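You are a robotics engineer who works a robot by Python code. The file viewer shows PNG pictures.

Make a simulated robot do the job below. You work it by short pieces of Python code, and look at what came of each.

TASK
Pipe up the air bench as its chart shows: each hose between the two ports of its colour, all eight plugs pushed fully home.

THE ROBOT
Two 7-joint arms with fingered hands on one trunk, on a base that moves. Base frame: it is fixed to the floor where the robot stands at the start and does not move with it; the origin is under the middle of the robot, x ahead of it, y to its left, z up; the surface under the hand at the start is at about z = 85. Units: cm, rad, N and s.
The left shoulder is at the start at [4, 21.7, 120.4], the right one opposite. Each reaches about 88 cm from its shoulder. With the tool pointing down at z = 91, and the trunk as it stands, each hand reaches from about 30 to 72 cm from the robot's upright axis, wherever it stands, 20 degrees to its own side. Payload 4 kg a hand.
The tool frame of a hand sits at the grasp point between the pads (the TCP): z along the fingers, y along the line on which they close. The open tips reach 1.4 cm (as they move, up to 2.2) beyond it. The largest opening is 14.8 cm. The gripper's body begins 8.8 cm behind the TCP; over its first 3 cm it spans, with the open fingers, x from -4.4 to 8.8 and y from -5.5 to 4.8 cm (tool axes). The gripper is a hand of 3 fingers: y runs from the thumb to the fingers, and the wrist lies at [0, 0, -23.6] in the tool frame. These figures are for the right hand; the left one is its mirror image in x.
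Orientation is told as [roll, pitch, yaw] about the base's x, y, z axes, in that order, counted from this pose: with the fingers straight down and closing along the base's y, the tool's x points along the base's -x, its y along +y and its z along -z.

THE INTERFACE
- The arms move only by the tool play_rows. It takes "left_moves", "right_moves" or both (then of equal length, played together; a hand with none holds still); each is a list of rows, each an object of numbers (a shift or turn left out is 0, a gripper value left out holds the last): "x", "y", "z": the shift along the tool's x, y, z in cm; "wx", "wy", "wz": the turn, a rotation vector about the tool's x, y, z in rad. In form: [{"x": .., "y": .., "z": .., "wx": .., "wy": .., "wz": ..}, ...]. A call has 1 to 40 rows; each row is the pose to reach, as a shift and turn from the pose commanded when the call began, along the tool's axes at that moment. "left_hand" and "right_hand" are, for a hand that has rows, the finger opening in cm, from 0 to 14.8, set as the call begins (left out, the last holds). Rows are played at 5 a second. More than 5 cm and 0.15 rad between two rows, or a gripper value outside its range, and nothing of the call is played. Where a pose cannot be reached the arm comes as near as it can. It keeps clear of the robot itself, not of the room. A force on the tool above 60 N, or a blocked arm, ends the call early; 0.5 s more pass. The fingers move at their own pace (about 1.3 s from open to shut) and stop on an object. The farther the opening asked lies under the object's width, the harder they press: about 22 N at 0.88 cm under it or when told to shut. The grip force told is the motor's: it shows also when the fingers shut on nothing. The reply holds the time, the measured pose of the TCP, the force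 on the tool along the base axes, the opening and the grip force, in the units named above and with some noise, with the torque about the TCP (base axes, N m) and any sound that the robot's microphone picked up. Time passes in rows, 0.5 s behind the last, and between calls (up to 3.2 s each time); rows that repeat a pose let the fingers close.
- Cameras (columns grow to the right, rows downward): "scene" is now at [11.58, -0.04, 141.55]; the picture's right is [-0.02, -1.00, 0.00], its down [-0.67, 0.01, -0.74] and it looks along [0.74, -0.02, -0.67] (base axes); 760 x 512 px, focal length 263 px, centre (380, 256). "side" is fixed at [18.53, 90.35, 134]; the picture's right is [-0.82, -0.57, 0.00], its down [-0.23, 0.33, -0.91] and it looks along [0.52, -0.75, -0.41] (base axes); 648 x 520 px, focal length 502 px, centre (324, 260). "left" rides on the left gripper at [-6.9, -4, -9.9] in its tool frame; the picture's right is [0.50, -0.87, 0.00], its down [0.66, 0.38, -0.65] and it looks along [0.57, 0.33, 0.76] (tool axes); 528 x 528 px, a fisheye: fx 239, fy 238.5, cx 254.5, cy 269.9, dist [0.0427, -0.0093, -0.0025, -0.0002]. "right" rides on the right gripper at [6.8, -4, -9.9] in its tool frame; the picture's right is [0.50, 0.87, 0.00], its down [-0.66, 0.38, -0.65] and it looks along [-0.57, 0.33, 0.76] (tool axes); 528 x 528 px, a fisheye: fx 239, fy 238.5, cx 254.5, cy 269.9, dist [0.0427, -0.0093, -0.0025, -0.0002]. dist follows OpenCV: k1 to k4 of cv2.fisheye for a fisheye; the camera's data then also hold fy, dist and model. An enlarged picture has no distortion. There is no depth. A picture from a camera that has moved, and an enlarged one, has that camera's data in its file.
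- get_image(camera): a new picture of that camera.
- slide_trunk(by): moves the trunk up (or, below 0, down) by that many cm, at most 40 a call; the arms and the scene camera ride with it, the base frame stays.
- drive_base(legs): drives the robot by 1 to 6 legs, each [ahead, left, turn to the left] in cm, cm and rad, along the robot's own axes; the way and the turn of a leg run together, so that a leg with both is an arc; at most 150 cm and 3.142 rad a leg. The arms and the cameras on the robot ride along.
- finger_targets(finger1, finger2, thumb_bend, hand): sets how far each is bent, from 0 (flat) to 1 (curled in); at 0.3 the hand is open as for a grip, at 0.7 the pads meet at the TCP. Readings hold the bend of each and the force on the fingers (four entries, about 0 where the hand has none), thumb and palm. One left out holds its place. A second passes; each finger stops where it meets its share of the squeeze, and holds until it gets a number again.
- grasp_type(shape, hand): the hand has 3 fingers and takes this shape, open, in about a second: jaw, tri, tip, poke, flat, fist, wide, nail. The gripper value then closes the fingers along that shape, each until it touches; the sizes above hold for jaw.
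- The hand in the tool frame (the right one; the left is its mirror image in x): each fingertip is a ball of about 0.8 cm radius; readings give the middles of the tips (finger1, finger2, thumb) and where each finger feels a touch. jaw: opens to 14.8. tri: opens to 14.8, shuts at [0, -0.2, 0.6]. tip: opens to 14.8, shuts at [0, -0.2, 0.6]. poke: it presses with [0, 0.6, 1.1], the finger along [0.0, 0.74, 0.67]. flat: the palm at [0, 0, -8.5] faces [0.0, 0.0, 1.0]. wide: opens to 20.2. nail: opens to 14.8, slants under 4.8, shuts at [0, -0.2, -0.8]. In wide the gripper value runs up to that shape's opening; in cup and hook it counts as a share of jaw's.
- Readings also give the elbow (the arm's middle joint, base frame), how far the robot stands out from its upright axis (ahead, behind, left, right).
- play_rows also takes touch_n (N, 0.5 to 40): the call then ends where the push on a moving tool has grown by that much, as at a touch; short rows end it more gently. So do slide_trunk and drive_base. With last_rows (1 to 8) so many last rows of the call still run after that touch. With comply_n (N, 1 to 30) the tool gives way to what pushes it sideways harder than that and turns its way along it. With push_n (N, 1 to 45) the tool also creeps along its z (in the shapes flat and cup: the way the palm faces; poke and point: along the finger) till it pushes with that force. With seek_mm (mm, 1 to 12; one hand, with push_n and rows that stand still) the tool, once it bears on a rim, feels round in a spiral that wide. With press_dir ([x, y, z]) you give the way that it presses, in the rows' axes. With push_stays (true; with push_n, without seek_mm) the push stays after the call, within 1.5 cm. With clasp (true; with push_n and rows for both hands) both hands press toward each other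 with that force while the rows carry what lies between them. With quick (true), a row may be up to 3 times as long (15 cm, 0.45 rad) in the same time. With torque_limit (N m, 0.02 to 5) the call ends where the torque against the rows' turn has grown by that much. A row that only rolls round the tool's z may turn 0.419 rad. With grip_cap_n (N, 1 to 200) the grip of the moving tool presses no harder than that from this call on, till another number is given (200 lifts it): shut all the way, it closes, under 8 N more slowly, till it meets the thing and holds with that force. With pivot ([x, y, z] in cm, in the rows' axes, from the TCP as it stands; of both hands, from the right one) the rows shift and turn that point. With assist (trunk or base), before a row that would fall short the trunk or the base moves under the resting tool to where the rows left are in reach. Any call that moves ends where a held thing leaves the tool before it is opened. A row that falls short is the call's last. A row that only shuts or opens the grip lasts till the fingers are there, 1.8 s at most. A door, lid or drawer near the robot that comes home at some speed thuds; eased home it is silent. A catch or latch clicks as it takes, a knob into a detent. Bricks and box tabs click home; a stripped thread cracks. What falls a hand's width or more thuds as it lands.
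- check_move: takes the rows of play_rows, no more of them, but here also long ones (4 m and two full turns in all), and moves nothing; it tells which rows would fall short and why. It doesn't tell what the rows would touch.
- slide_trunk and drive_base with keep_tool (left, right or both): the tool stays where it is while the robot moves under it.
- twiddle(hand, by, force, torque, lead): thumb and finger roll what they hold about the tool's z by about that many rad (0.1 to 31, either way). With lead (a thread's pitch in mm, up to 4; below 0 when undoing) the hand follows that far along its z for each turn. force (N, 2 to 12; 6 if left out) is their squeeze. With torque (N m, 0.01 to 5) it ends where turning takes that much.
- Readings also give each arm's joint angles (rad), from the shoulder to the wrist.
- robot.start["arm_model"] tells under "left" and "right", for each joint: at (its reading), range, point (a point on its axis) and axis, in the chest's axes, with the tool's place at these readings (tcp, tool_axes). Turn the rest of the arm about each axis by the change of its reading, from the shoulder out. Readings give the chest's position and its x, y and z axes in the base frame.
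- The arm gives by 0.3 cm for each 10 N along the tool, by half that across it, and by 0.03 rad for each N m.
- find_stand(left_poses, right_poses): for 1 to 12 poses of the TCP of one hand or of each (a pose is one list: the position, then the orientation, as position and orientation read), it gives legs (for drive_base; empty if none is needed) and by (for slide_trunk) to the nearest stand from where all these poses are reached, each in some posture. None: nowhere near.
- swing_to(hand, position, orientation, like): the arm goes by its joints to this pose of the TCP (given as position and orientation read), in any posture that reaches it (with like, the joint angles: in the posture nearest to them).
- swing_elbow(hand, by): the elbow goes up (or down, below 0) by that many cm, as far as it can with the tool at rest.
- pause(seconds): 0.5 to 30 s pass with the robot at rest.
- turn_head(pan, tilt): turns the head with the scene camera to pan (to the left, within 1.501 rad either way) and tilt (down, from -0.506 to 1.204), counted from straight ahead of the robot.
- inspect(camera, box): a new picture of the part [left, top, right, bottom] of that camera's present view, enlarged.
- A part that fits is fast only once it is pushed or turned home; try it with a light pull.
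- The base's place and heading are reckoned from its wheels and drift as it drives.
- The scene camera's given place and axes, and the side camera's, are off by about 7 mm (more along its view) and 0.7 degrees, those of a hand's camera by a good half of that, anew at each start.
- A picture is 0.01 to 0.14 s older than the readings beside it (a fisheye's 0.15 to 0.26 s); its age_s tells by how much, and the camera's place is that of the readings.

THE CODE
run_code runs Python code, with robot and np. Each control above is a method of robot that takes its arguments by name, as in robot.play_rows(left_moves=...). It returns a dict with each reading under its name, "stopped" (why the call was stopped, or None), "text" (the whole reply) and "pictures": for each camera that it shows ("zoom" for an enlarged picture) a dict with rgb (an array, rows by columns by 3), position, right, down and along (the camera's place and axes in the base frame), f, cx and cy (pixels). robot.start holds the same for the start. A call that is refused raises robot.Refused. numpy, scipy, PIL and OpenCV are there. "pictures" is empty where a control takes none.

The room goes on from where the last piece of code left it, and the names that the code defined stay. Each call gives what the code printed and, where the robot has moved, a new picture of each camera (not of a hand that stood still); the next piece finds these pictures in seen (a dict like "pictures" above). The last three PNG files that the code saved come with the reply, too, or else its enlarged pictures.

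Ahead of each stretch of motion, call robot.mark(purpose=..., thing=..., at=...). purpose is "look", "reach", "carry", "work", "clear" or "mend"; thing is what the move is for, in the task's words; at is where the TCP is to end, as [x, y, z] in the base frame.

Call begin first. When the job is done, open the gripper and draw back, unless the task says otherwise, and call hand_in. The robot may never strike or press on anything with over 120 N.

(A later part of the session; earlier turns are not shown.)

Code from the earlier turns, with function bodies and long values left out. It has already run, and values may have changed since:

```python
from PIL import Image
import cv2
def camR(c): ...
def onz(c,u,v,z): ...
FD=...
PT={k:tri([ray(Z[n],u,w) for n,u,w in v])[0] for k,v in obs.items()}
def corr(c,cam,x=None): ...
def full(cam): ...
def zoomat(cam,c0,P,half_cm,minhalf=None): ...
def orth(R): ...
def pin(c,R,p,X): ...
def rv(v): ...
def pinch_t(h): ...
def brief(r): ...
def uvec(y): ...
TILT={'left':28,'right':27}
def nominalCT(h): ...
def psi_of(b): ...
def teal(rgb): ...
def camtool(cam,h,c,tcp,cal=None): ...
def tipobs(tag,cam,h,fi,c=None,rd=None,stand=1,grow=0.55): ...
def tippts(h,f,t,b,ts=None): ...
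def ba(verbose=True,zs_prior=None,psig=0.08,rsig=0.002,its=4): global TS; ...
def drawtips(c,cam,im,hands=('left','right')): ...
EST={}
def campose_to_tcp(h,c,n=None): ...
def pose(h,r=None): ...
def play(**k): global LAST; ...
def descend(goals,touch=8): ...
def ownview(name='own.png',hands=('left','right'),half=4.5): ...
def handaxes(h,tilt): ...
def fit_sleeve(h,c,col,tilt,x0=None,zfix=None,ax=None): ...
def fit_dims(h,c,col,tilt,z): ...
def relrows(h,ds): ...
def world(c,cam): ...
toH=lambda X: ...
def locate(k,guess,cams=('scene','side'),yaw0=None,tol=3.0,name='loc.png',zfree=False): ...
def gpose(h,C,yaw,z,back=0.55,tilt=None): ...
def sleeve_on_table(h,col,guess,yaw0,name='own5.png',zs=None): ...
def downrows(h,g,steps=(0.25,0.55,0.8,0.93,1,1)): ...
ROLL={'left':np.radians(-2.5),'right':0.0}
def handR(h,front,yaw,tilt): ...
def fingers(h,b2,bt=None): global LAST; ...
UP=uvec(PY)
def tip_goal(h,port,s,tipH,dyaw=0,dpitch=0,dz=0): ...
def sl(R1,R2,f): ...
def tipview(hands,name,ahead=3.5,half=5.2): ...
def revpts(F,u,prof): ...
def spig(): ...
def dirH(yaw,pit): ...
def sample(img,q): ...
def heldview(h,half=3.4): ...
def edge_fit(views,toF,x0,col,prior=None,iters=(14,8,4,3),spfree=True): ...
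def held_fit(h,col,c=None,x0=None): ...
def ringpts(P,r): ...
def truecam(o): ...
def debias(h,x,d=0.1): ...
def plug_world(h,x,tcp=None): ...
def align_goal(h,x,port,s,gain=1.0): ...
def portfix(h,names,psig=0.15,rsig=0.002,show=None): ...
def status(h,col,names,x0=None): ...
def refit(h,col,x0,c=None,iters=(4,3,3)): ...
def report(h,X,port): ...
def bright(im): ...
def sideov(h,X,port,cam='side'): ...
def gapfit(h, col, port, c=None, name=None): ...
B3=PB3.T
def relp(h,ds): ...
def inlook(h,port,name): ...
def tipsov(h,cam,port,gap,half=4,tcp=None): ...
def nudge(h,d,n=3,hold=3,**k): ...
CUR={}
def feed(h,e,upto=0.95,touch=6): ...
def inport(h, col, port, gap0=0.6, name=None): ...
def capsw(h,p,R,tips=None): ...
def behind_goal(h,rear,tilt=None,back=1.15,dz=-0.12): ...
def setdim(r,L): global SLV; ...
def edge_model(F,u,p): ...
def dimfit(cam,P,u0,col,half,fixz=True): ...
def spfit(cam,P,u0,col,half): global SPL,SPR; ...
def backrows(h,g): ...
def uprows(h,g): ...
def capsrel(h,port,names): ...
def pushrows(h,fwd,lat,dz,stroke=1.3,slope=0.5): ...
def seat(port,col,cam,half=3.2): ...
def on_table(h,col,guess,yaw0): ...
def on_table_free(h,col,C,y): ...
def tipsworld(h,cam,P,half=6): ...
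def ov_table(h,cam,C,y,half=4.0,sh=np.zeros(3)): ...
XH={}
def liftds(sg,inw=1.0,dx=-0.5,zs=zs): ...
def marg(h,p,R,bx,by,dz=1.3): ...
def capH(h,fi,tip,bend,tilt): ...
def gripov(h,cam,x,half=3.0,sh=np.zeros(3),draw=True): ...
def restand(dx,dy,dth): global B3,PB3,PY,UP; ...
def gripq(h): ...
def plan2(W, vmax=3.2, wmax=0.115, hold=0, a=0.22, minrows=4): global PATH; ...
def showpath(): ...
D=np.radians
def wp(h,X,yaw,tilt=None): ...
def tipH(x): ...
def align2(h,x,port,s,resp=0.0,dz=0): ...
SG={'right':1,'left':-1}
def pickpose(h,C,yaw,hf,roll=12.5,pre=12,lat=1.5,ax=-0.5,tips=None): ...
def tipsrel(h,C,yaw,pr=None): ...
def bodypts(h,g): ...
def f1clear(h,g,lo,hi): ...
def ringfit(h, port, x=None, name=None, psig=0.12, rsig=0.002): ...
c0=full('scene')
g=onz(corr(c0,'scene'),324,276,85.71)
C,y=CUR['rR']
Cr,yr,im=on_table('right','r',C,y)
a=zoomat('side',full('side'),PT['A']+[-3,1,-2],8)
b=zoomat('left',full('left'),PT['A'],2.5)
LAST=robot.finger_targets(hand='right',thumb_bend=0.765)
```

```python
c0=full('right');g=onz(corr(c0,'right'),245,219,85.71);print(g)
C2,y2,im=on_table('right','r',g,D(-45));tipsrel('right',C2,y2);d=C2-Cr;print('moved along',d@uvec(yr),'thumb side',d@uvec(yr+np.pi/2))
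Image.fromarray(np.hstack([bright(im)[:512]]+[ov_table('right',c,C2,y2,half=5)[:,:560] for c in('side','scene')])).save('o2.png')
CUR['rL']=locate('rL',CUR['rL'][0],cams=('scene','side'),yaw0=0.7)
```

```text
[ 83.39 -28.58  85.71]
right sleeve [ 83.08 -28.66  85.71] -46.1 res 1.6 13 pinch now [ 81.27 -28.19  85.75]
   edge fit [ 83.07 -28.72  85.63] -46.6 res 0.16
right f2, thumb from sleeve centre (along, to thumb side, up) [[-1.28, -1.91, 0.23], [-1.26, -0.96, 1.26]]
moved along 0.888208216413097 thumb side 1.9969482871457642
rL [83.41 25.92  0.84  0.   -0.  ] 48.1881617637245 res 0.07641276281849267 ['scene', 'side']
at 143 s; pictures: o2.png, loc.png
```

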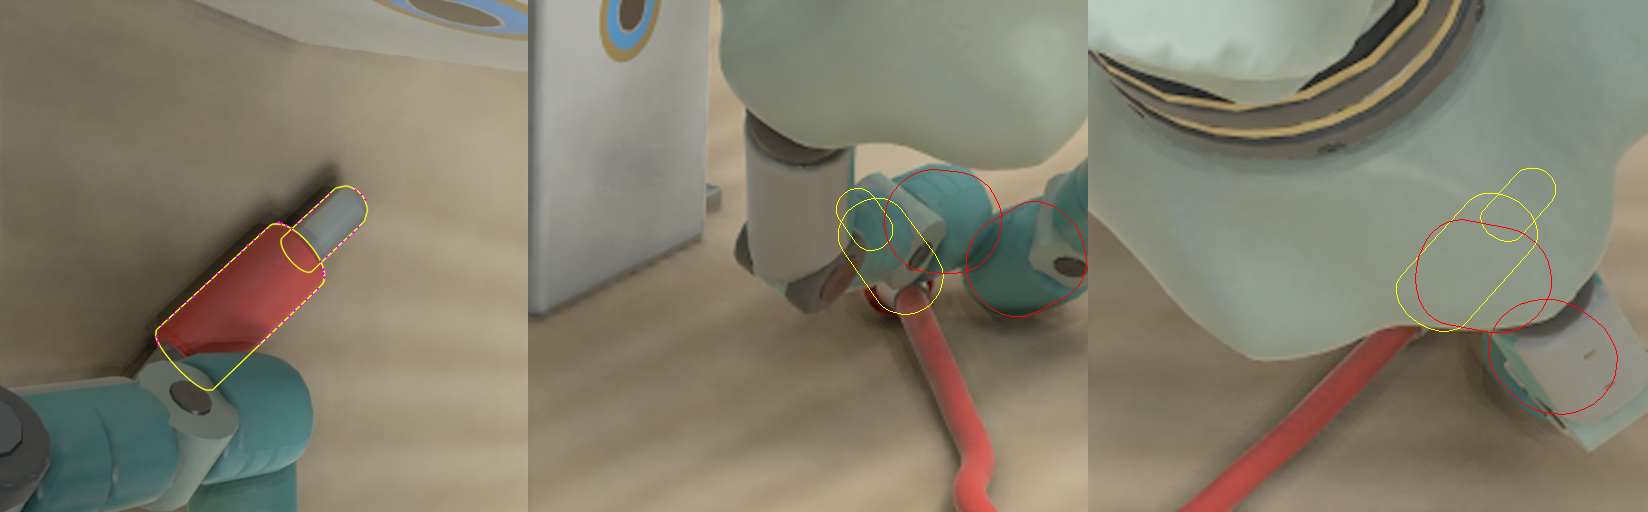

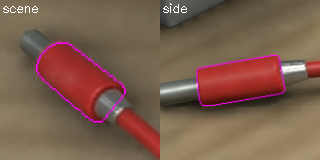

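```python
CUR['rR']=(C2,y2)
def boxov(cam,P,half,boxes):
    a=zoomat(cam,full(cam),P,half,minhalf=15);cc=world(a,cam);im=bright(cc['rgb']).copy()
    for port,lo,hi in boxes:
        V=np.array([PT[port]+B3@[x,y,z] for x in(lo[0],hi[0]) for y in(lo[1],hi[1]) for z in(lo[2],hi[2])]);q=np.round(pin(cc,camR(cc),cc['position'],V)).astype(int)
        for i in range(8):
            for j in(1,2,4):
                if not i&j: cv2.line(im,tuple(q[i].tolist()),tuple(q[i|j].tolist()),(255,255,0),1)
    return im[:512]
BOX={'supply':('AUX',[0.15,-3.4,-5.44],[6,9.4,3.86]),'valve':('A',[0.15,-13.2,-5.44],[5.5,2.8,3.86]),'coilA':('A',[1.2,-2.5,3.86],[4.8,2.3,6.7]),'coilB':('B',[1.2,-2.4,3.86],[4.8,2.6,6.7]),'open':('OPEN',[0.15,-2.65,-5.44],[6,2.5,3.86]),'shut':('SHUT',[0.15,-2.5,-5.44],[6,2.5,3.86]),'clamp':('LOCK',[0.15,-5,-5.44],[9,5,5.3])}
bs=list(BOX.values())
Image.fromarray(np.hstack([boxov('side',PT['AUX']+[0,-7,0],15,bs),boxov('scene',PT['AUX']+[0,-7,0],17,bs)])).save('o.png')
```

```text
at 143 s; pictures: o.png
```

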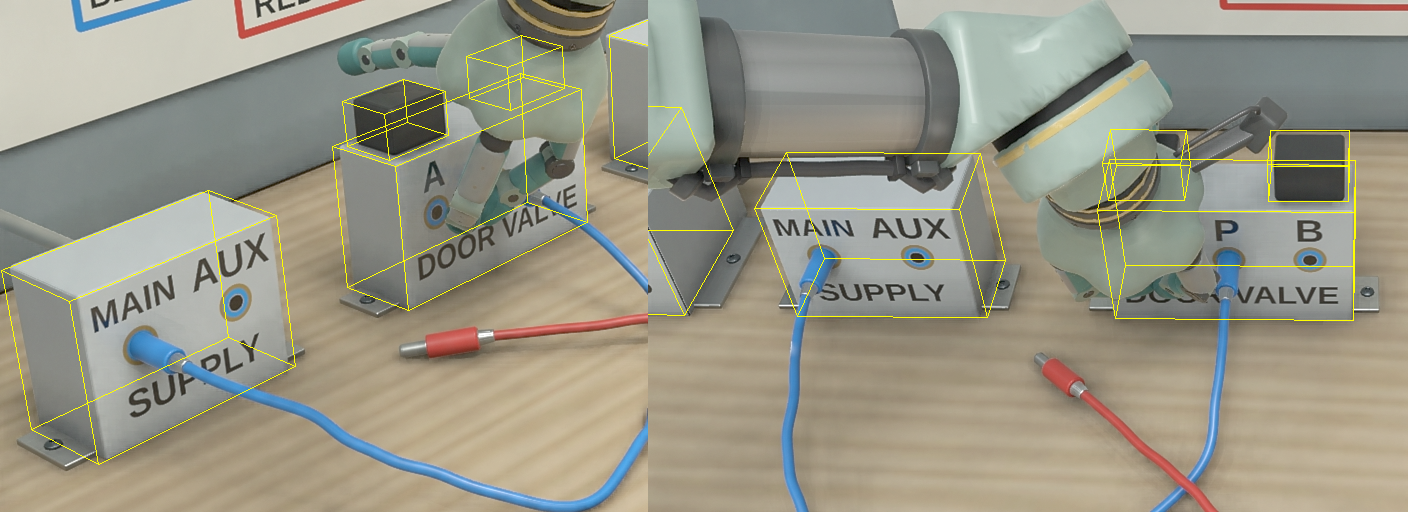

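```python
def clear(h,g):
    p,R=g;s=SG[h];f1=np.array([9.75*s,5.6,-1.38]);b=FD[h]['f1']*3.6+[0,0,-8.5]
    parts={'f1':(np.array([f1*t+b*(1-t) for t in np.linspace(0,1,30)]),1.15),'cam':(np.array([[6.85*s,-4,-9.9],[7.4*s,-4.3,-10.7]]),1.9),'palm':(np.array([[0,0,-11.5]]),4.9),
           'thumb':(np.array([[0,-4.8,-4.2],[0,-2.6,-1.2],[0,-4.2,-8]]),1.3),'f2':(np.array([FD[h]['f2']*r+[0,0,z] for r,z in[(4.8,-4.2),(2.8,-1.2),(4.2,-8)]]),1.3)}
    out={}
    for n,(X,r) in parts.items():
        X=p+X@R.T;best=min((np.linalg.norm(np.maximum(0,np.maximum(np.array(lo)-(X-PT[port])@B3,(X-PT[port])@B3-np.array(hi))),axis=1).min()-r,k) for k,(port,lo,hi) in BOX.items())
        out[n]=(round(float(best[0]),1),best[1])
    return out
ROLL['left']=D(-2);ROLL['right']=D(2);TILT['right']=36;TILT['left']=36
def rolled(h,g,ang,yaw,about):
    p,R=g;dR=rv(uvec(yaw)*-SG[h]*D(ang));c=p+R@np.array(about);return c+dR@(p-c),dR@R
for h,k in(('left','rL'),('right','rR')):
    C,y=CUR[k]
    for t in(36,40):
      for dy in(-6,0,6,12):
        g=gpose(h,C,y+D(dy)*-SG[h],86.1,back=0.6,tilt=t);g2=rolled(h,g,12,y,[-1.45*SG[h],1.38,0.95])
        a=clear(h,g);b=clear(h,g2);print(h,t,dy,{n:a[n] for n in('f1','cam','palm')},'rolled',{n:b[n] for n in('f1','cam','palm')})
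```

```text
left 36 -6 {'f1': (-0.2, 'supply'), 'cam': (2.8, 'coilA'), 'palm': (6.7, 'valve')} rolled {'f1': (0.5, 'supply'), 'cam': (0.5, 'valve'), 'palm': (5.0, 'valve')}
left 36 0 {'f1': (0.2, 'supply'), 'cam': (2.1, 'coilA'), 'palm': (6.2, 'valve')} rolled {'f1': (-0.1, 'supply'), 'cam': (-0.0, 'valve'), 'palm': (4.5, 'valve')}
left 36 6 {'f1': (0.8, 'supply'), 'cam': (1.5, 'coilA'), 'palm': (5.7, 'valve')} rolled {'f1': (-0.3, 'supply'), 'cam': (-0.6, 'coilA'), 'palm': (3.9, 'valve')}
left 36 12 {'f1': (1.5, 'supply'), 'cam': (0.9, 'coilA'), 'palm': (5.1, 'valve')} rolled {'f1': (0.1, 'supply'), 'cam': (-1.3, 'coilA'), 'palm': (3.3, 'valve')}
left 40 -6 {'f1': (0.6, 'supply'), 'cam': (3.4, 'coilA'), 'palm': (7.1, 'valve')} rolled {'f1': (1.0, 'supply'), 'cam': (0.9, 'valve'), 'palm': (5.5, 'valve')}
left 40 0 {'f1': (0.9, 'supply'), 'cam': (2.6, 'coilA'), 'palm': (6.6, 'valve')} rolled {'f1': (0.6, 'supply'), 'cam': (0.3, 'valve'), 'palm': (4.9, 'valve')}
left 40 6 {'f1': (1.4, 'supply'), 'cam': (1.9, 'coilA'), 'palm': (5.9, 'valve')} rolled {'f1': (0.5, 'supply'), 'cam': (-0.3, 'valve'), 'palm': (4.3, 'valve')}
left 40 12 {'f1': (2.0, 'supply'), 'cam': (1.2, 'coilA'), 'palm': (5.3, 'valve')} rolled {'f1': (0.8, 'supply'), 'cam': (-0.7, 'valve'), 'palm': (3.6, 'valve')}
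right 36 -6 {'f1': (2.1, 'open'), 'cam': (2.9, 'open'), 'palm': (5.6, 'open')} rolled {'f1': (0.1, 'open'), 'cam': (2.1, 'open'), 'palm': (4.1, 'open')}
right 36 0 {'f1': (2.4, 'open'), 'cam': (2.4, 'open'), 'palm': (5.2, 'open')} rolled {'f1': (0.4, 'open'), 'cam': (1.7, 'open'), 'palm': (3.7, 'open')}
right 36 6 {'f1': (2.8, 'open'), 'cam': (2.0, 'open'), 'palm': (4.7, 'open')} rolled {'f1': (0.8, 'open'), 'cam': (1.4, 'open'), 'palm': (3.3, 'open')}
right 36 12 {'f1': (3.1, 'open'), 'cam': (1.7, 'open'), 'palm': (4.2, 'open')} rolled {'f1': (1.1, 'open'), 'cam': (1.0, 'open'), 'palm': (2.8, 'open')}
right 40 -6 {'f1': (2.2, 'open'), 'cam': (3.4, 'open'), 'palm': (6.1, 'open')} rolled {'f1': (0.2, 'open'), 'cam': (2.7, 'open'), 'palm': (4.7, 'open')}
right 40 0 {'f1': (2.5, 'open'), 'cam': (2.8, 'open'), 'palm': (5.6, 'open')} rolled {'f1': (0.5, 'open'), 'cam': (2.3, 'open'), 'palm': (4.2, 'open')}
right 40 6 {'f1': (2.8, 'open'), 'cam': (2.3, 'open'), 'palm': (5.0, 'open')} rolled {'f1': (0.9, 'open'), 'cam': (1.9, 'open'), 'palm': (3.8, 'open')}
right 40 12 {'f1': (3.1, 'open'), 'cam': (1.9, 'open'), 'palm': (4.5, 'open')} rolled {'f1': (1.2, 'open'), 'cam': (1.5, 'open'), 'palm': (3.3, 'open')}
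at 143 s; pictures: none, as the robot has not moved
```

```python
TILT['left']=40
EST.clear()
for h in('left','right'): EST[h]=campose_to_tcp(h,full(h))
hl=gpose('left',*CUR['rL'],88.3,back=0.55);hr=gpose('right',*CUR['rR'],88.3,back=0.55)
pl,Rl=pose('left');pr,Rr=pose('right')
W={'left':[(pl-UP*1.8+[0,0,0.6],sl(Rl,hl[1],0.12)),wp('left',[82.5,23.3,90.6],26,38),hl],
   'right':[(pr+[0,0,1.6],sl(Rr,hr[1],0.1)),(hr[0]*0.7+pr*0.3+[0,0,0.9],sl(Rr,hr[1],0.7)),hr]}
mv=plan2(W,hold=1)
for h in W: print(h,[min(v[0] for v in clear(h,g).values()) for g in PATH[h]])
print(robot.check_move(**mv)['text'][:60])
assert min(min(v[0] for v in clear(h,g).values()) for h in W for g in PATH[h])>0.05
robot.mark(purpose='mend',thing='red hose plugs',at=[float(v) for v in gpose('left',*CUR['rL'],86.1)[0]])
r=play(**mv)
fingers('left',0.635);fingers('right',0.635)
```

```text
left [0.7, 0.9, 1.1, 1.7, 3.0, 4.3, 4.4, 3.4, 2.8, 2.6]
right [1.1, 1.9, 2.4, 2.9, 3.2, 3.4, 3.3, 3.2, 3.2, 3.2]
every row is in reach
left fingertips at the last pose, as n
t 145.0 stopped: None
left tcp [83.2  25.9  89.34] pinch [83.01 25.63 88.29] F [0.0, -0.2, 0.8]  T [-0.02, 0.0, 0.0] q [ 1.6   0.17 -2.13  1.35 -2.56  1.64 -0.36] elb [58.93, 35.65, 121.34]
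    bend [0.01, 0.71, 0.71] ff [0.1, 0.1, 0.1, 0.0, 0.0, 0.0] tips [[-9.8, 5.64, -1.38], [0.4, 0.35, 0.56], [-0.02, -0.88, 0.61]] grip 0.1
right tcp [ 83.22 -28.53  89.28] pinch [ 82.97 -28.22  88.25] F [-0.2, 0.3, -0.1]  T [0.0, -0.02, -0.01] q [ 1.63  0.7  -2.12  1.46 -2.54  1.33 -0.58] elb [52.24, -33.04, 122.0]
    bend [0.0, 0.67, 0.76] ff [0.0, 0.1, 0.0, 0.1, 0.0, 0.0] tips [[9.69, 5.58, -1.38], [-1.18, 0.25, 0.81], [0.01, 0.15, -0.09]] grip 0.0
  > left joints allow a turn about the tool's z of: [2.793, -3.491]
  > right joints allow a turn about the tool's z of: [3.84, -2.618]
t 146.0 stopped: None
left tcp [83.21 25.88 89.37] pinch [83.02 25.61 88.32] F [0.7, -0.4, -0.3] [-0.2, -0.01, 0.08] T [0.0, -0.02, -0.01] q [ 1.6   0.17 -2.13  1.35 -2.57  1.64 -0.36] elb [58.93, 35.65, 121.34]
    bend [0.01, 0.63, 0.63] ff [0.0, 0.0, 0.0, 0.0, 0.1, 0.0] tips [[-9.8, 5.64, -1.38], [1.79, 0.97, 0.6], [-0.04, -2.11, 0.55]] grip 0.1
right tcp [ 83.21 -28.53  89.28] pinch [ 82.96 -28.22  88.25] F [-0.5, -0.3, 0.0] [0.07, 0.03, 0.1] T [-0.02, -0.02, 0.02] q [ 1.63  0.7  -2.12  1.46 -2.54  1.33 -0.58] elb [52.24, -33.04, 122.0]
    bend [0.0, 0.67, 0.76] ff [0.0, 0.1, 0.0, 0.0, 0.0, 0.0] tips [[9.69, 5.58, -1.38], [-1.18, 0.25, 0.81], [0.01, 0.15, -0.09]] grip 0.0
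t 147.0 stopped: None
left tcp [83.21 25.89 89.36] pinch [83.02 25.62 88.31] F [0.2, -0.4, -0.5] [0.48, -0.01, 0.22] T [-0.01, -0.03, 0.01] q [ 1.6   0.17 -2.13  1.35 -2.57  1.64 -0.36] elb [58.93, 35.65, 121.34]
    bend [0.01, 0.63, 0.63] ff [0.0, 0.0, 0.0, 0.1, 0.0, 0.0] tips [[-9.8, 5.64, -1.38], [1.79, 0.97, 0.6], [-0.04, -2.11, 0.55]] grip 0.0
right tcp [ 83.21 -28.53  89.29] pinch [ 82.96 -28.22  88.26] F [-0.3, -0.2, -0.4] [0.04, 0.24, 0.23] T [-0.02, 0.03, 0.0] q [ 1.63  0.7  -2.12  1.46 -2.54  1.33 -0.58] elb [52.24, -33.04, 122.0]
    bend [0.0, 0.63, 0.63] ff [0.0, 0.0, 0.0, 0.0, 0.1, 0.0] tips [[9.69, 5.58, -1.38], [-1.77, 0.95, 0.56], [0.14, -2.13, 0.62]] grip 0.0
at 147 s; pictures: scene, right, left, side
```

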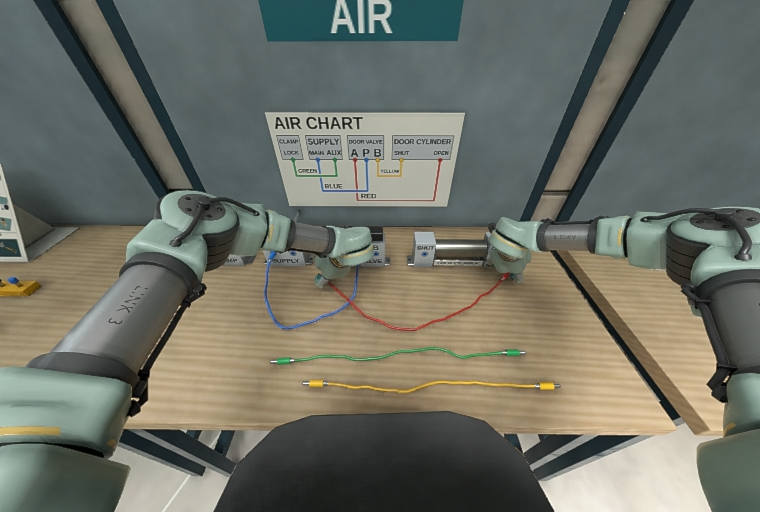

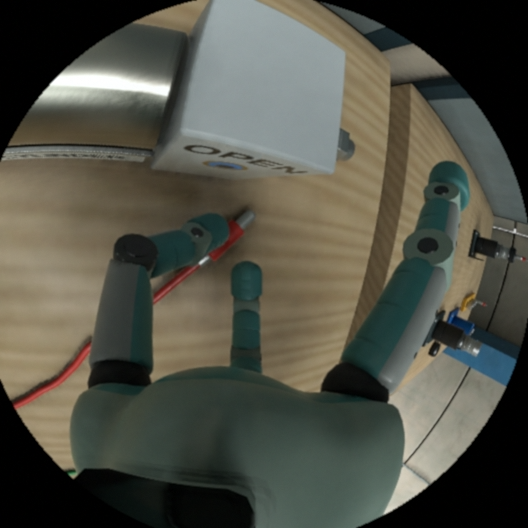

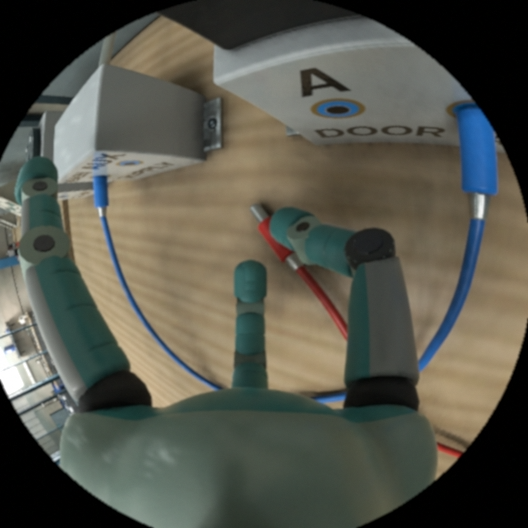

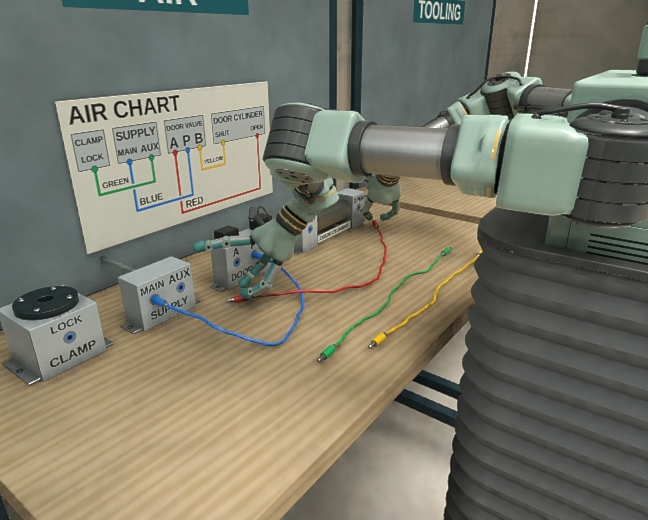

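```python
Cl,yl,i1=on_table('left','r',*CUR['rL']);Cr,yr,i2=on_table('right','r',*CUR['rR'])
tipsrel('left',Cl,yl);tipsrel('right',Cr,yr)
Image.fromarray(np.hstack([bright(i1)[:512],bright(i2)[:512],ov_table('left','side',Cl,yl)])).save('o.png')
```

```text
left sleeve [83.54 25.9  85.71] 38.8 res 1.4 8 pinch now [83.2  25.59 88.27]
   edge fit [83.52 25.9  85.71] 38.3 res 0.31
right sleeve [ 83.11 -28.63  85.71] -46.8 res 0.5 12 pinch now [ 82.8  -28.31  88.24]
   edge fit [ 83.09 -28.64  85.71] -46.4 res 0.17
left f2, thumb from sleeve centre (along, to thumb side, up) [[-0.84, -1.64, 2.41], [-0.23, 1.88, 2.61]]
right f2, thumb from sleeve centre (along, to thumb side, up) [[-0.58, -1.69, 2.43], [-0.45, 1.93, 2.56]]
at 147 s; pictures: o.png
```

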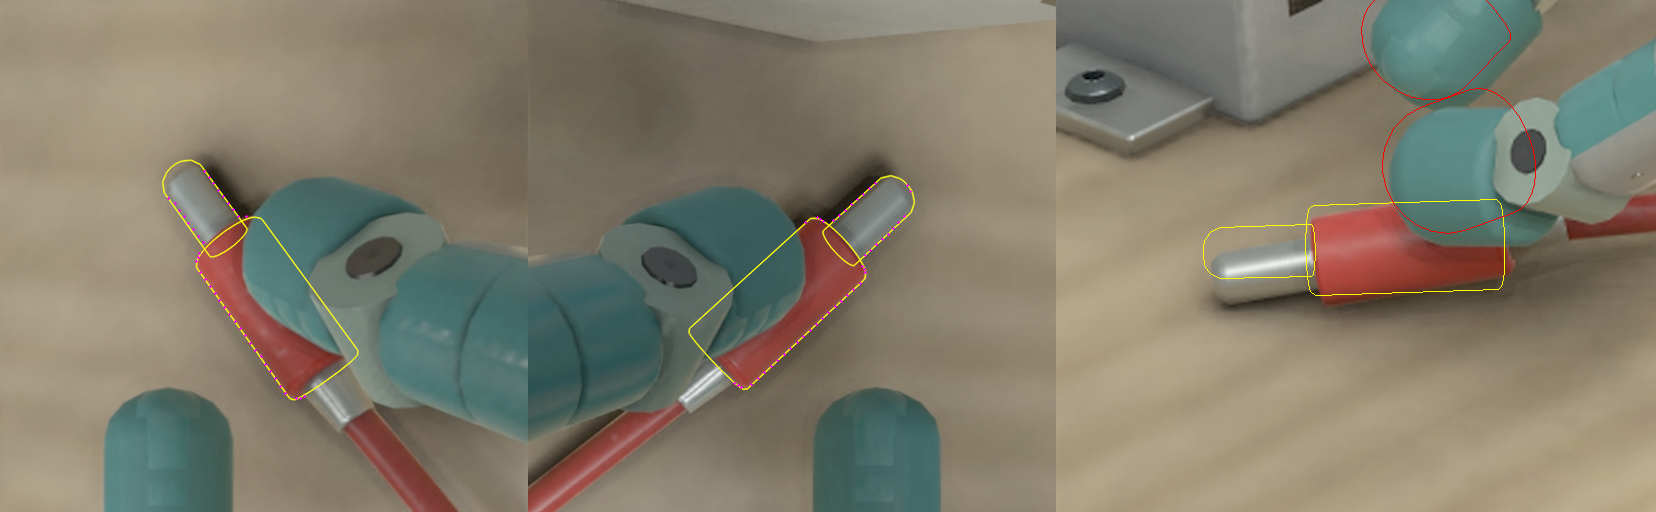

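```python
def on_table2(h,col,C,y,pitch0=-0.1,cams=('side',)):
    vs=[]
    for cam in (h,)+tuple(cams):
        c=zoomat(cam,full(cam),C+uvec(y)*0.6,4.2,minhalf=12);cc=world(c,cam);vs.append((c,camR(cc),cc['position']))
    out=[]
    for v in vs:
        toF=lambda x:(np.array([x[0],x[1],85.70]),np.array([np.cos(x[2])*np.cos(x[3]),np.sin(x[2])*np.cos(x[3]),np.sin(x[3])]))
        F0=C+uvec(y)*1.43
        x,sd,res,ims=edge_fit([v],toF,[F0[0],F0[1],y,pitch0],col,lambda x:np.array([(x[3]-pitch0)*10,(x[2]-y)*10]),iters=(14,8,4,3));F,u=toF(x)
        print(h,'centre',F-u*1.43,'yaw,pitch',np.degrees(x[2:]),'sd',np.degrees(sd[2:]),round(res,2));out.append((F-u*1.43,x[2],x[3],bright(ims[0])[:512,:528]))
    return out
o=on_table2('left','r',Cl,D(43),-0.12,cams=('side','scene'))
Image.fromarray(np.hstack([v[3] for v in o])).save('o.png')
```

```text
left centre [83.58 25.77 85.96] yaw,pitch [ 43.76 -10.32] sd [0.33 0.55] 0.3
left centre [83.23 26.04 85.88] yaw,pitch [41.76 -7.33] sd [1.24 0.64] 0.26
left centre [83.3  25.88 85.82] yaw,pitch [41.35 -4.7 ] sd [0.38 0.33] 1.33
at 147 s; pictures: o.png
```

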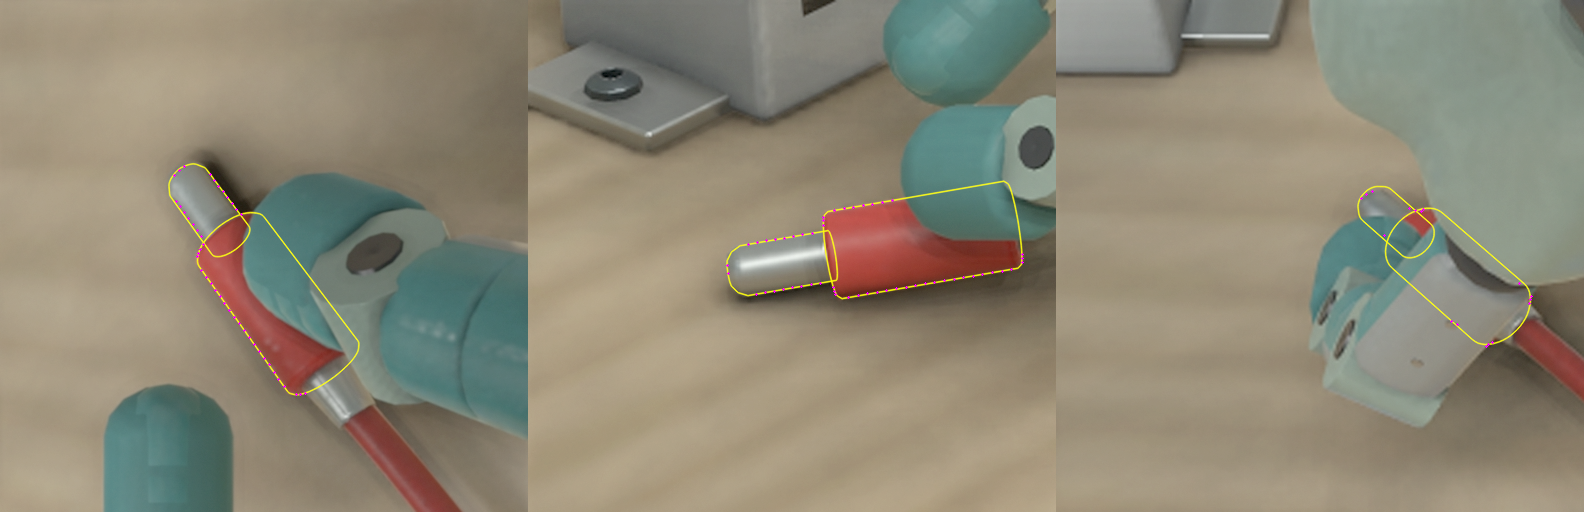

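```python
Cl=np.array([83.56,25.8,85.71]);yl=D(46.5)
gl=gpose('left',Cl,yl,86.17,back=0.6);gr=gpose('right',Cr,yr,86.13,back=0.6)
tipsrel('left',Cl,D(43),gl);tipsrel('right',Cr,yr,gr);print(clear('left',gl),clear('right',gr))
st=(0.25,0.55,0.8,0.93,1,1,1)
r=play(left_moves=downrows('left',gl,st),right_moves=downrows('right',gr,st))
```

```text
left f2, thumb from sleeve centre (along, to thumb side, up) [[-0.81, -1.68, 0.31], [-0.59, 1.89, 0.5]]
right f2, thumb from sleeve centre (along, to thumb side, up) [[-0.73, -1.71, 0.31], [-0.6, 1.91, 0.46]]
{'f1': (0.7, 'supply'), 'cam': (2.7, 'coilA'), 'palm': (6.6, 'valve'), 'thumb': (4.4, 'valve'), 'f2': (8.2, 'valve')} {'f1': (2.4, 'open'), 'cam': (2.5, 'open'), 'palm': (5.2, 'open'), 'thumb': (3.2, 'open'), 'f2': (6.5, 'open')}
t 148.4 stopped: None
left tcp [83.15 25.67 87.17] pinch [82.95 25.41 86.12] F [0.3, -1.0, 0.1] [0.34, -0.29, -0.11] T [0.01, 0.0, 0.01] q [ 1.56  0.16 -2.14  1.33 -2.59  1.61 -0.35] elb [58.84, 35.44, 119.62]
    bend [0.01, 0.63, 0.63] ff [0.0, 0.0, 0.0, 0.0, 0.0, 0.1] tips [[-9.8, 5.64, -1.38], [1.79, 0.97, 0.6], [-0.04, -2.11, 0.55]] grip 0.1
right tcp [ 82.97 -28.44  87.28] pinch [ 82.73 -28.13  86.25] F [0.1, 0.2, 0.7] [-0.26, 0.08, 0.26] T [0.02, 0.01, -0.02] q [ 1.59  0.7  -2.12  1.45 -2.57  1.3  -0.54] elb [52.49, -32.56, 120.96]
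    bend [0.0, 0.63, 0.63] ff [0.1, 0.1, 0.0, 0.1, 0.1, 0.1] tips [[9.69, 5.58, -1.38], [-1.77, 0.95, 0.56], [0.14, -2.13, 0.62]] grip 0.2
  > left joints allow a turn about the tool's z of: [2.793, -3.491]
  > right joints allow a turn about the tool's z of: [3.84, -2.618]
at 148 s; pictures: scene, right, left, side
```

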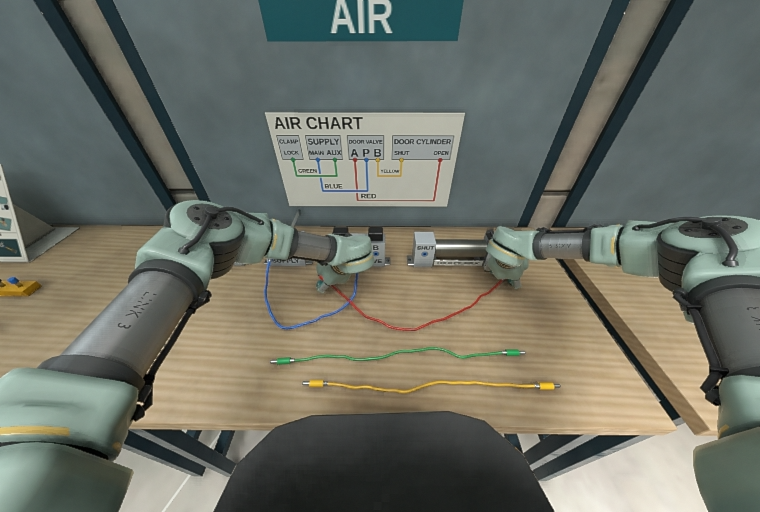

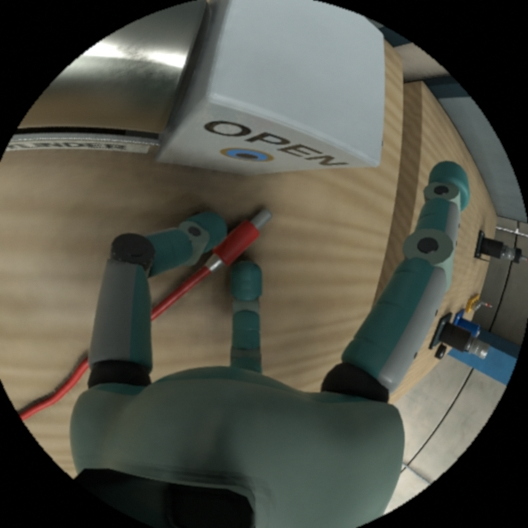

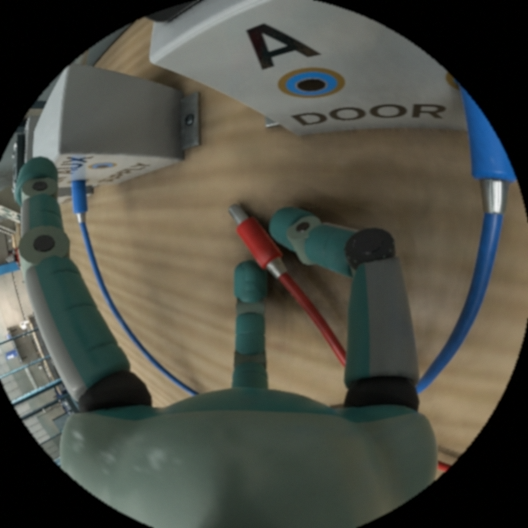

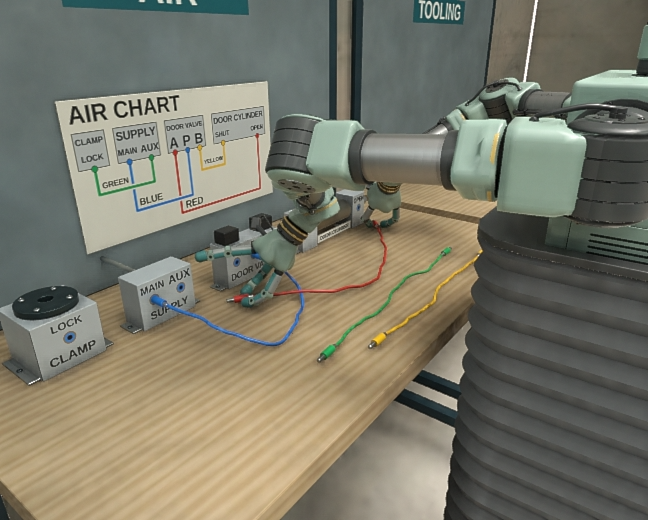

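```python
Cr,yr,i2=on_table('right','r',Cr,yr);on_table_free('right','r',Cr,yr);tipsrel('right',Cr,yr)
o=on_table2('left','r',Cl,D(43),-0.15,cams=('side',));EST['left']=campose_to_tcp('left',full('left'));tipsrel('left',o[0][0],o[0][1]);print(EST['left'][0]+EST['left'][1]@pinch_t('left'))
Image.fromarray(np.hstack([o[0][3],ov_table('left','side',o[0][0]*[1,1,0]+[0,0,85.71],o[0][1]),bright(i2)[:512]])).save('o.png')
```

```text
right sleeve [ 83.22 -28.74  85.71] -46.8 res 0.9 14 pinch now [ 82.7  -28.32  86.27]
   edge fit [ 83.22 -28.71  85.77] -46.5 res 0.17
right [ 83.22 -28.7   -0.81  85.78] [0.01 0.02 0.   0.03] 0.14316404869782376 [ 85.82 -22.28  97.86] 875.8 0.224
right f2, thumb from sleeve centre (along, to thumb side, up) [[-0.77, -1.81, 0.45], [-0.64, 1.81, 0.61]]
left centre [83.47 25.8  85.87] yaw,pitch [41.8  -6.68] sd [0.33 0.6 ] 0.38
left centre [83.42 25.87 85.74] yaw,pitch [52.24 -1.67] sd [1.66 0.89] 0.19
left f2, thumb from sleeve centre (along, to thumb side, up) [[-0.84, -1.67, 0.19], [-0.53, 1.89, 0.37]]
[83.06 25.38 86.2 ]
at 148 s; pictures: o.png
```

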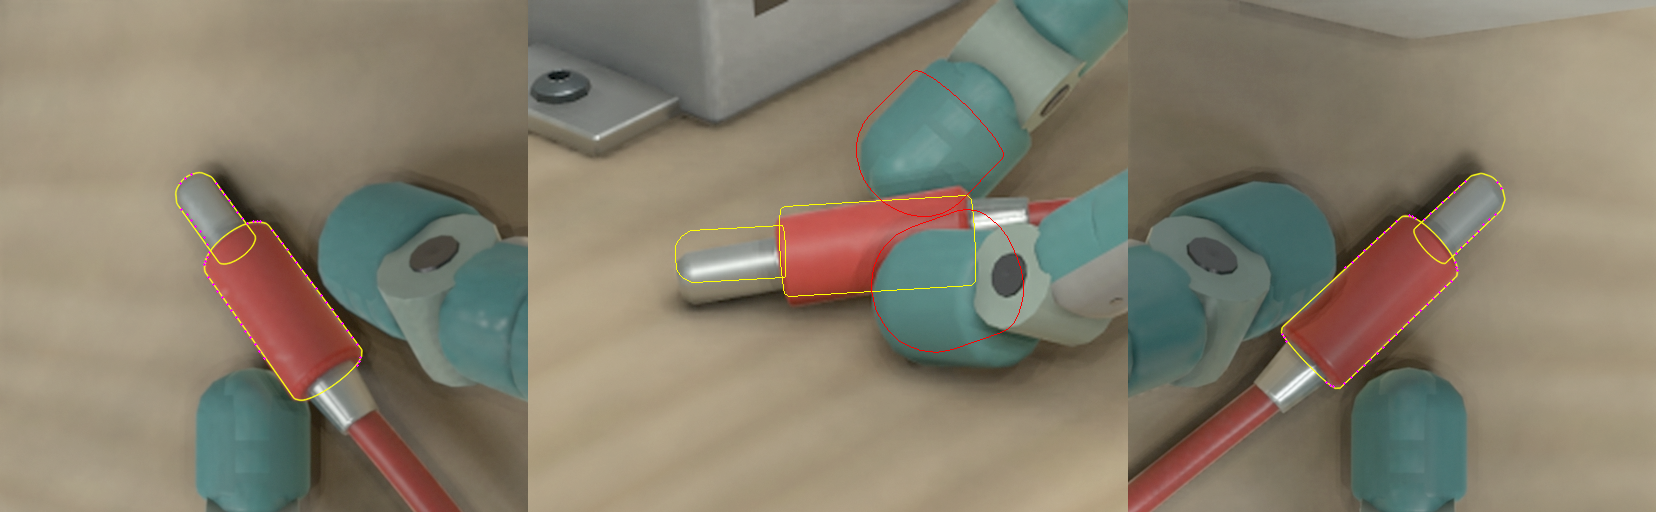

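```python
r=play(right_moves=relrows('right',[0.08*uvec(yr)+[0,0,-0.13]]))
fingers('left',0.715,0.722);fingers('right',0.715,0.722);gripq('left');gripq('right')
```

```text
t 149.0 stopped: None
left tcp [83.17 25.67 87.19] pinch [82.97 25.41 86.14] F [-0.5, 0.5, 0.3]  T [0.02, 0.02, 0.01] q [ 1.56  0.16 -2.14  1.33 -2.59  1.61 -0.35] elb [58.84, 35.44, 119.62]
    bend [0.01, 0.63, 0.63] ff [0.0, 0.1, 0.0, 0.1, 0.0, 0.1] tips [[-9.8, 5.64, -1.38], [1.79, 0.97, 0.6], [-0.04, -2.11, 0.55]] grip 0.0
right tcp [ 83.01 -28.43  87.17] pinch [ 82.77 -28.12  86.14] F [0.1, -0.6, 1.1]  T [-0.03, 0.01, 0.0] q [ 1.58  0.69 -2.12  1.45 -2.57  1.3  -0.54] elb [52.45, -32.56, 120.44]
    bend [0.0, 0.63, 0.63] ff [0.0, 0.5, 0.0, 0.0, 0.1, 0.1] tips [[9.69, 5.58, -1.38], [-1.77, 0.95, 0.56], [0.14, -2.13, 0.62]] grip 0.6
  > right_touch: [-, [-1.85, 0.59, 1.49], -]
  > right joints allow a turn about the tool's z of: [3.84, -2.618]
t 150.4 stopped: None
left tcp [83.15 25.68 87.19] pinch [82.96 25.42 86.14] F [-0.9, -0.1, 0.6] [0.12, -0.33, 1.16] T [0.07, 0.03, 0.01] q [ 1.56  0.16 -2.14  1.33 -2.58  1.61 -0.35] elb [58.9, 35.43, 119.75]
    bend [0.01, 0.62, 0.75] ff [0.0, 8.9, 0.0, 0.1, 7.9, 0.0] tips [[-9.8, 5.64, -1.38], [1.53, 1.42, 0.95], [0.02, 0.0, 0.19]] grip 8.8
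right tcp [ 83.02 -28.4   87.2 ] pinch [ 82.78 -28.09  86.17] F [0.1, -0.2, 0.8] [-0.07, -0.17, 0.59] T [-0.02, -0.03, 0.0] q [ 1.58  0.69 -2.12  1.45 -2.57  1.3  -0.54] elb [52.61, -32.61, 120.42]
    bend [0.0, 0.63, 0.63] ff [0.0, 0.3, 0.0, 0.0, 0.0, 0.0] tips [[9.69, 5.58, -1.38], [-1.84, 1.15, 0.62], [0.14, -2.13, 0.62]] grip 0.5
  > left_touch: [-, [1.44, 1.06, 1.26], [0.53, 0.1, 0.78]]
  > right_touch: [-, [-1.86, 0.56, 1.23], -]
t 151.6 stopped: None
left tcp [83.17 25.67 87.18] pinch [82.98 25.41 86.13] F [-0.2, 0.7, 1.9] [-0.55, 0.53, 1.62] T [0.01, 0.03, 0.03] q [ 1.56  0.16 -2.14  1.33 -2.58  1.61 -0.35] elb [58.9, 35.43, 119.75]
    bend [0.01, 0.62, 0.75] ff [0.1, 8.7, 0.0, 0.0, 7.9, 0.0] tips [[-9.8, 5.64, -1.38], [1.53, 1.42, 0.95], [0.0, -0.13, 0.15]] grip 7.5
right tcp [ 83.04 -28.42  87.17] pinch [ 82.8  -28.11  86.14] F [-0.1, 0.5, -1.0] [-0.22, 0.12, -0.01] T [0.01, 0.01, 0.0] q [ 1.58  0.69 -2.12  1.45 -2.57  1.3  -0.54] elb [52.39, -32.68, 120.28]
    bend [0.0, 0.63, 0.7] ff [0.0, 9.2, 0.1, 0.1, 9.1, 0.0] tips [[9.69, 5.58, -1.38], [-1.18, 1.43, 1.01], [-0.03, -0.04, 0.36]] grip 9.3
  > left_touch: [-, [1.41, 1.06, 1.26], [0.52, 0.13, 0.8]]
  > right_touch: [-, [-1.12, 1.03, 1.02], [-0.5, -0.07, 1.13]]
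left tips apart 2.32 tipsH [[0.46, 1.99, -0.14], [0.37, -0.08, 0.9]] chord 1.37 touchH [[0.6, 1.61, -0.41], [0.54, 0.38, 0.18]] rel [[0.14, -0.38, -0.27], [0.17, 0.46, -0.72]]
right tips apart 1.98 tipsH [[0.74, -1.83, -0.03], [0.57, -0.01, 0.71]] chord 1.27 touchH [[0.63, -1.45, -0.11], [0.68, -0.18, -0.17]] rel [[-0.11, 0.38, -0.08], [0.11, -0.18, -0.88]]
at 152 s; pictures: scene, right, left, side
```

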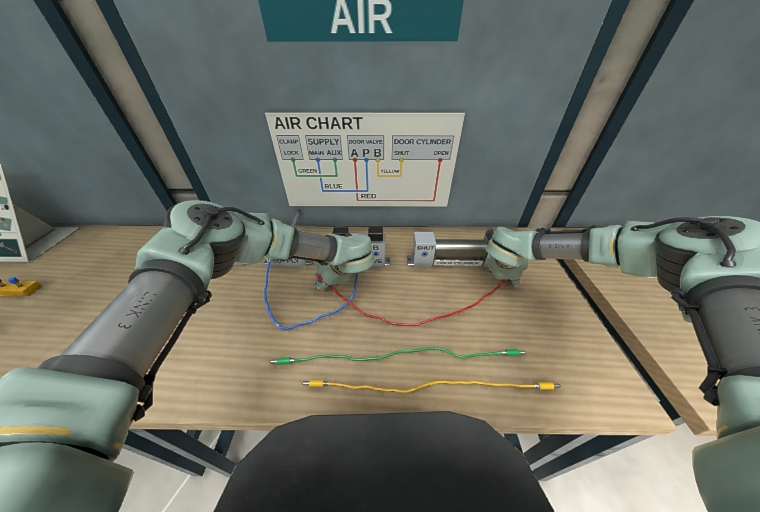

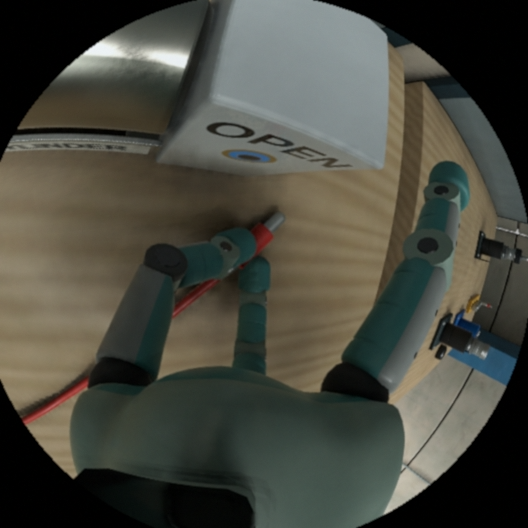

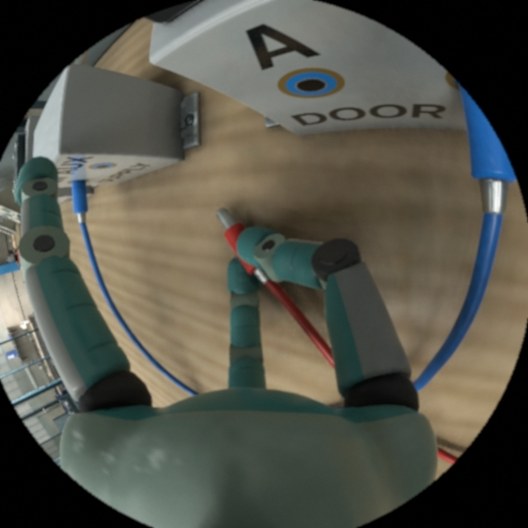

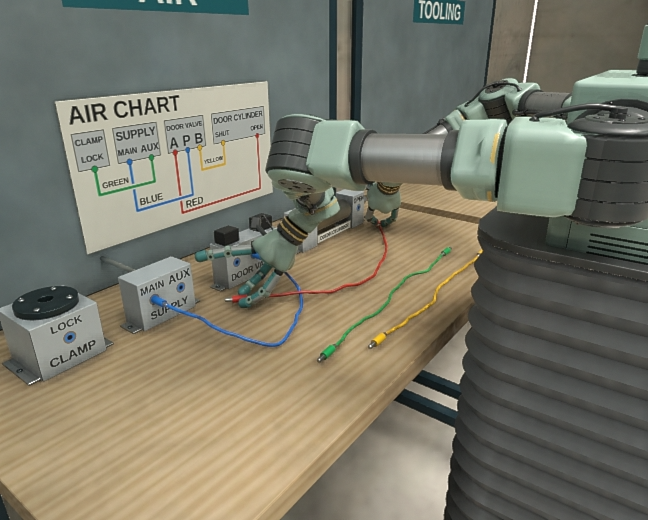

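```python
LAST=robot.pause(seconds=0.5);brief(LAST);gripq('left');gripq('right')
ims=[]
for h,x0 in(('left',[2.3,0.6,-0.35,0,-0.12]),('right',[2.4,-0.55,-0.25,0,0])):
    x,im,c=held_fit(h,'r',x0=x0);XH[h]=x;ims.append(bright(im)[:512])
    print('   axis at the contact',(x[:3]-dirH(*x[3:])*(x[0]-0.6)).round(2))
Image.fromarray(np.hstack(ims+[gripov('left','side',XH['left'],draw=False)])).save('o.png')
```

```text
t 152.1 stopped: None
left tcp [83.17 25.67 87.18] pinch [82.98 25.41 86.13] F [0.1, 0.8, 0.6] [-0.46, 0.27, 1.72] T [0.06, 0.02, -0.02] q [ 1.56  0.16 -2.14  1.33 -2.58  1.61 -0.35] elb [58.9, 35.43, 119.75]
    bend [0.01, 0.62, 0.75] ff [0.0, 8.9, 0.0, 0.0, 7.9, 0.0] tips [[-9.8, 5.64, -1.38], [1.53, 1.42, 0.95], [0.0, -0.13, 0.15]] grip 8.5
right tcp [ 83.04 -28.42  87.17] pinch [ 82.8  -28.11  86.14] F [0.3, 0.0, 0.6] [0.2, 0.01, 0.12] T [-0.02, 0.02, 0.03] q [ 1.58  0.69 -2.12  1.45 -2.57  1.3  -0.54] elb [52.39, -32.68, 120.28]
    bend [0.0, 0.63, 0.7] ff [0.0, 8.3, 0.0, 0.1, 8.1, 0.1] tips [[9.69, 5.58, -1.38], [-1.18, 1.43, 1.01], [0.01, -0.22, 0.37]] grip 8.5
  > left_touch: [-, [1.44, 0.98, 1.11], [0.48, 0.17, 0.78]]
  > right_touch: [-, [-1.09, 0.92, 0.99], [-0.45, -0.17, 1.12]]
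left tips apart 2.32 tipsH [[0.46, 1.99, -0.14], [0.37, -0.08, 0.9]] chord 1.30 touchH [[0.46, 1.56, -0.34], [0.57, 0.4, 0.23]] rel [[-0.01, -0.43, -0.2], [0.2, 0.48, -0.67]]
right tips apart 2.13 tipsH [[0.74, -1.83, -0.03], [0.53, 0.17, 0.68]] chord 1.27 touchH [[0.59, -1.34, -0.1], [0.67, -0.07, -0.16]] rel [[-0.16, 0.49, -0.07], [0.14, -0.24, -0.84]]
left front [ 2.33  0.49 -0.11] yaw,pitch [-8.91 -2.55] tip [ 3.91  0.25 -0.18] sd [0.03 0.03 0.06] [0.48 0.56] res 0.22
   axis at the contact [ 0.62  0.76 -0.04]
right front [ 2.64 -0.61 -0.24] yaw,pitch [2.41 3.43] tip [ 4.24 -0.54 -0.14] sd [0.01 0.02 0.03] [0.39 0.68] res 0.53
   axis at the contact [ 0.61 -0.69 -0.36]
at 152 s; pictures: scene, side, o.png
```

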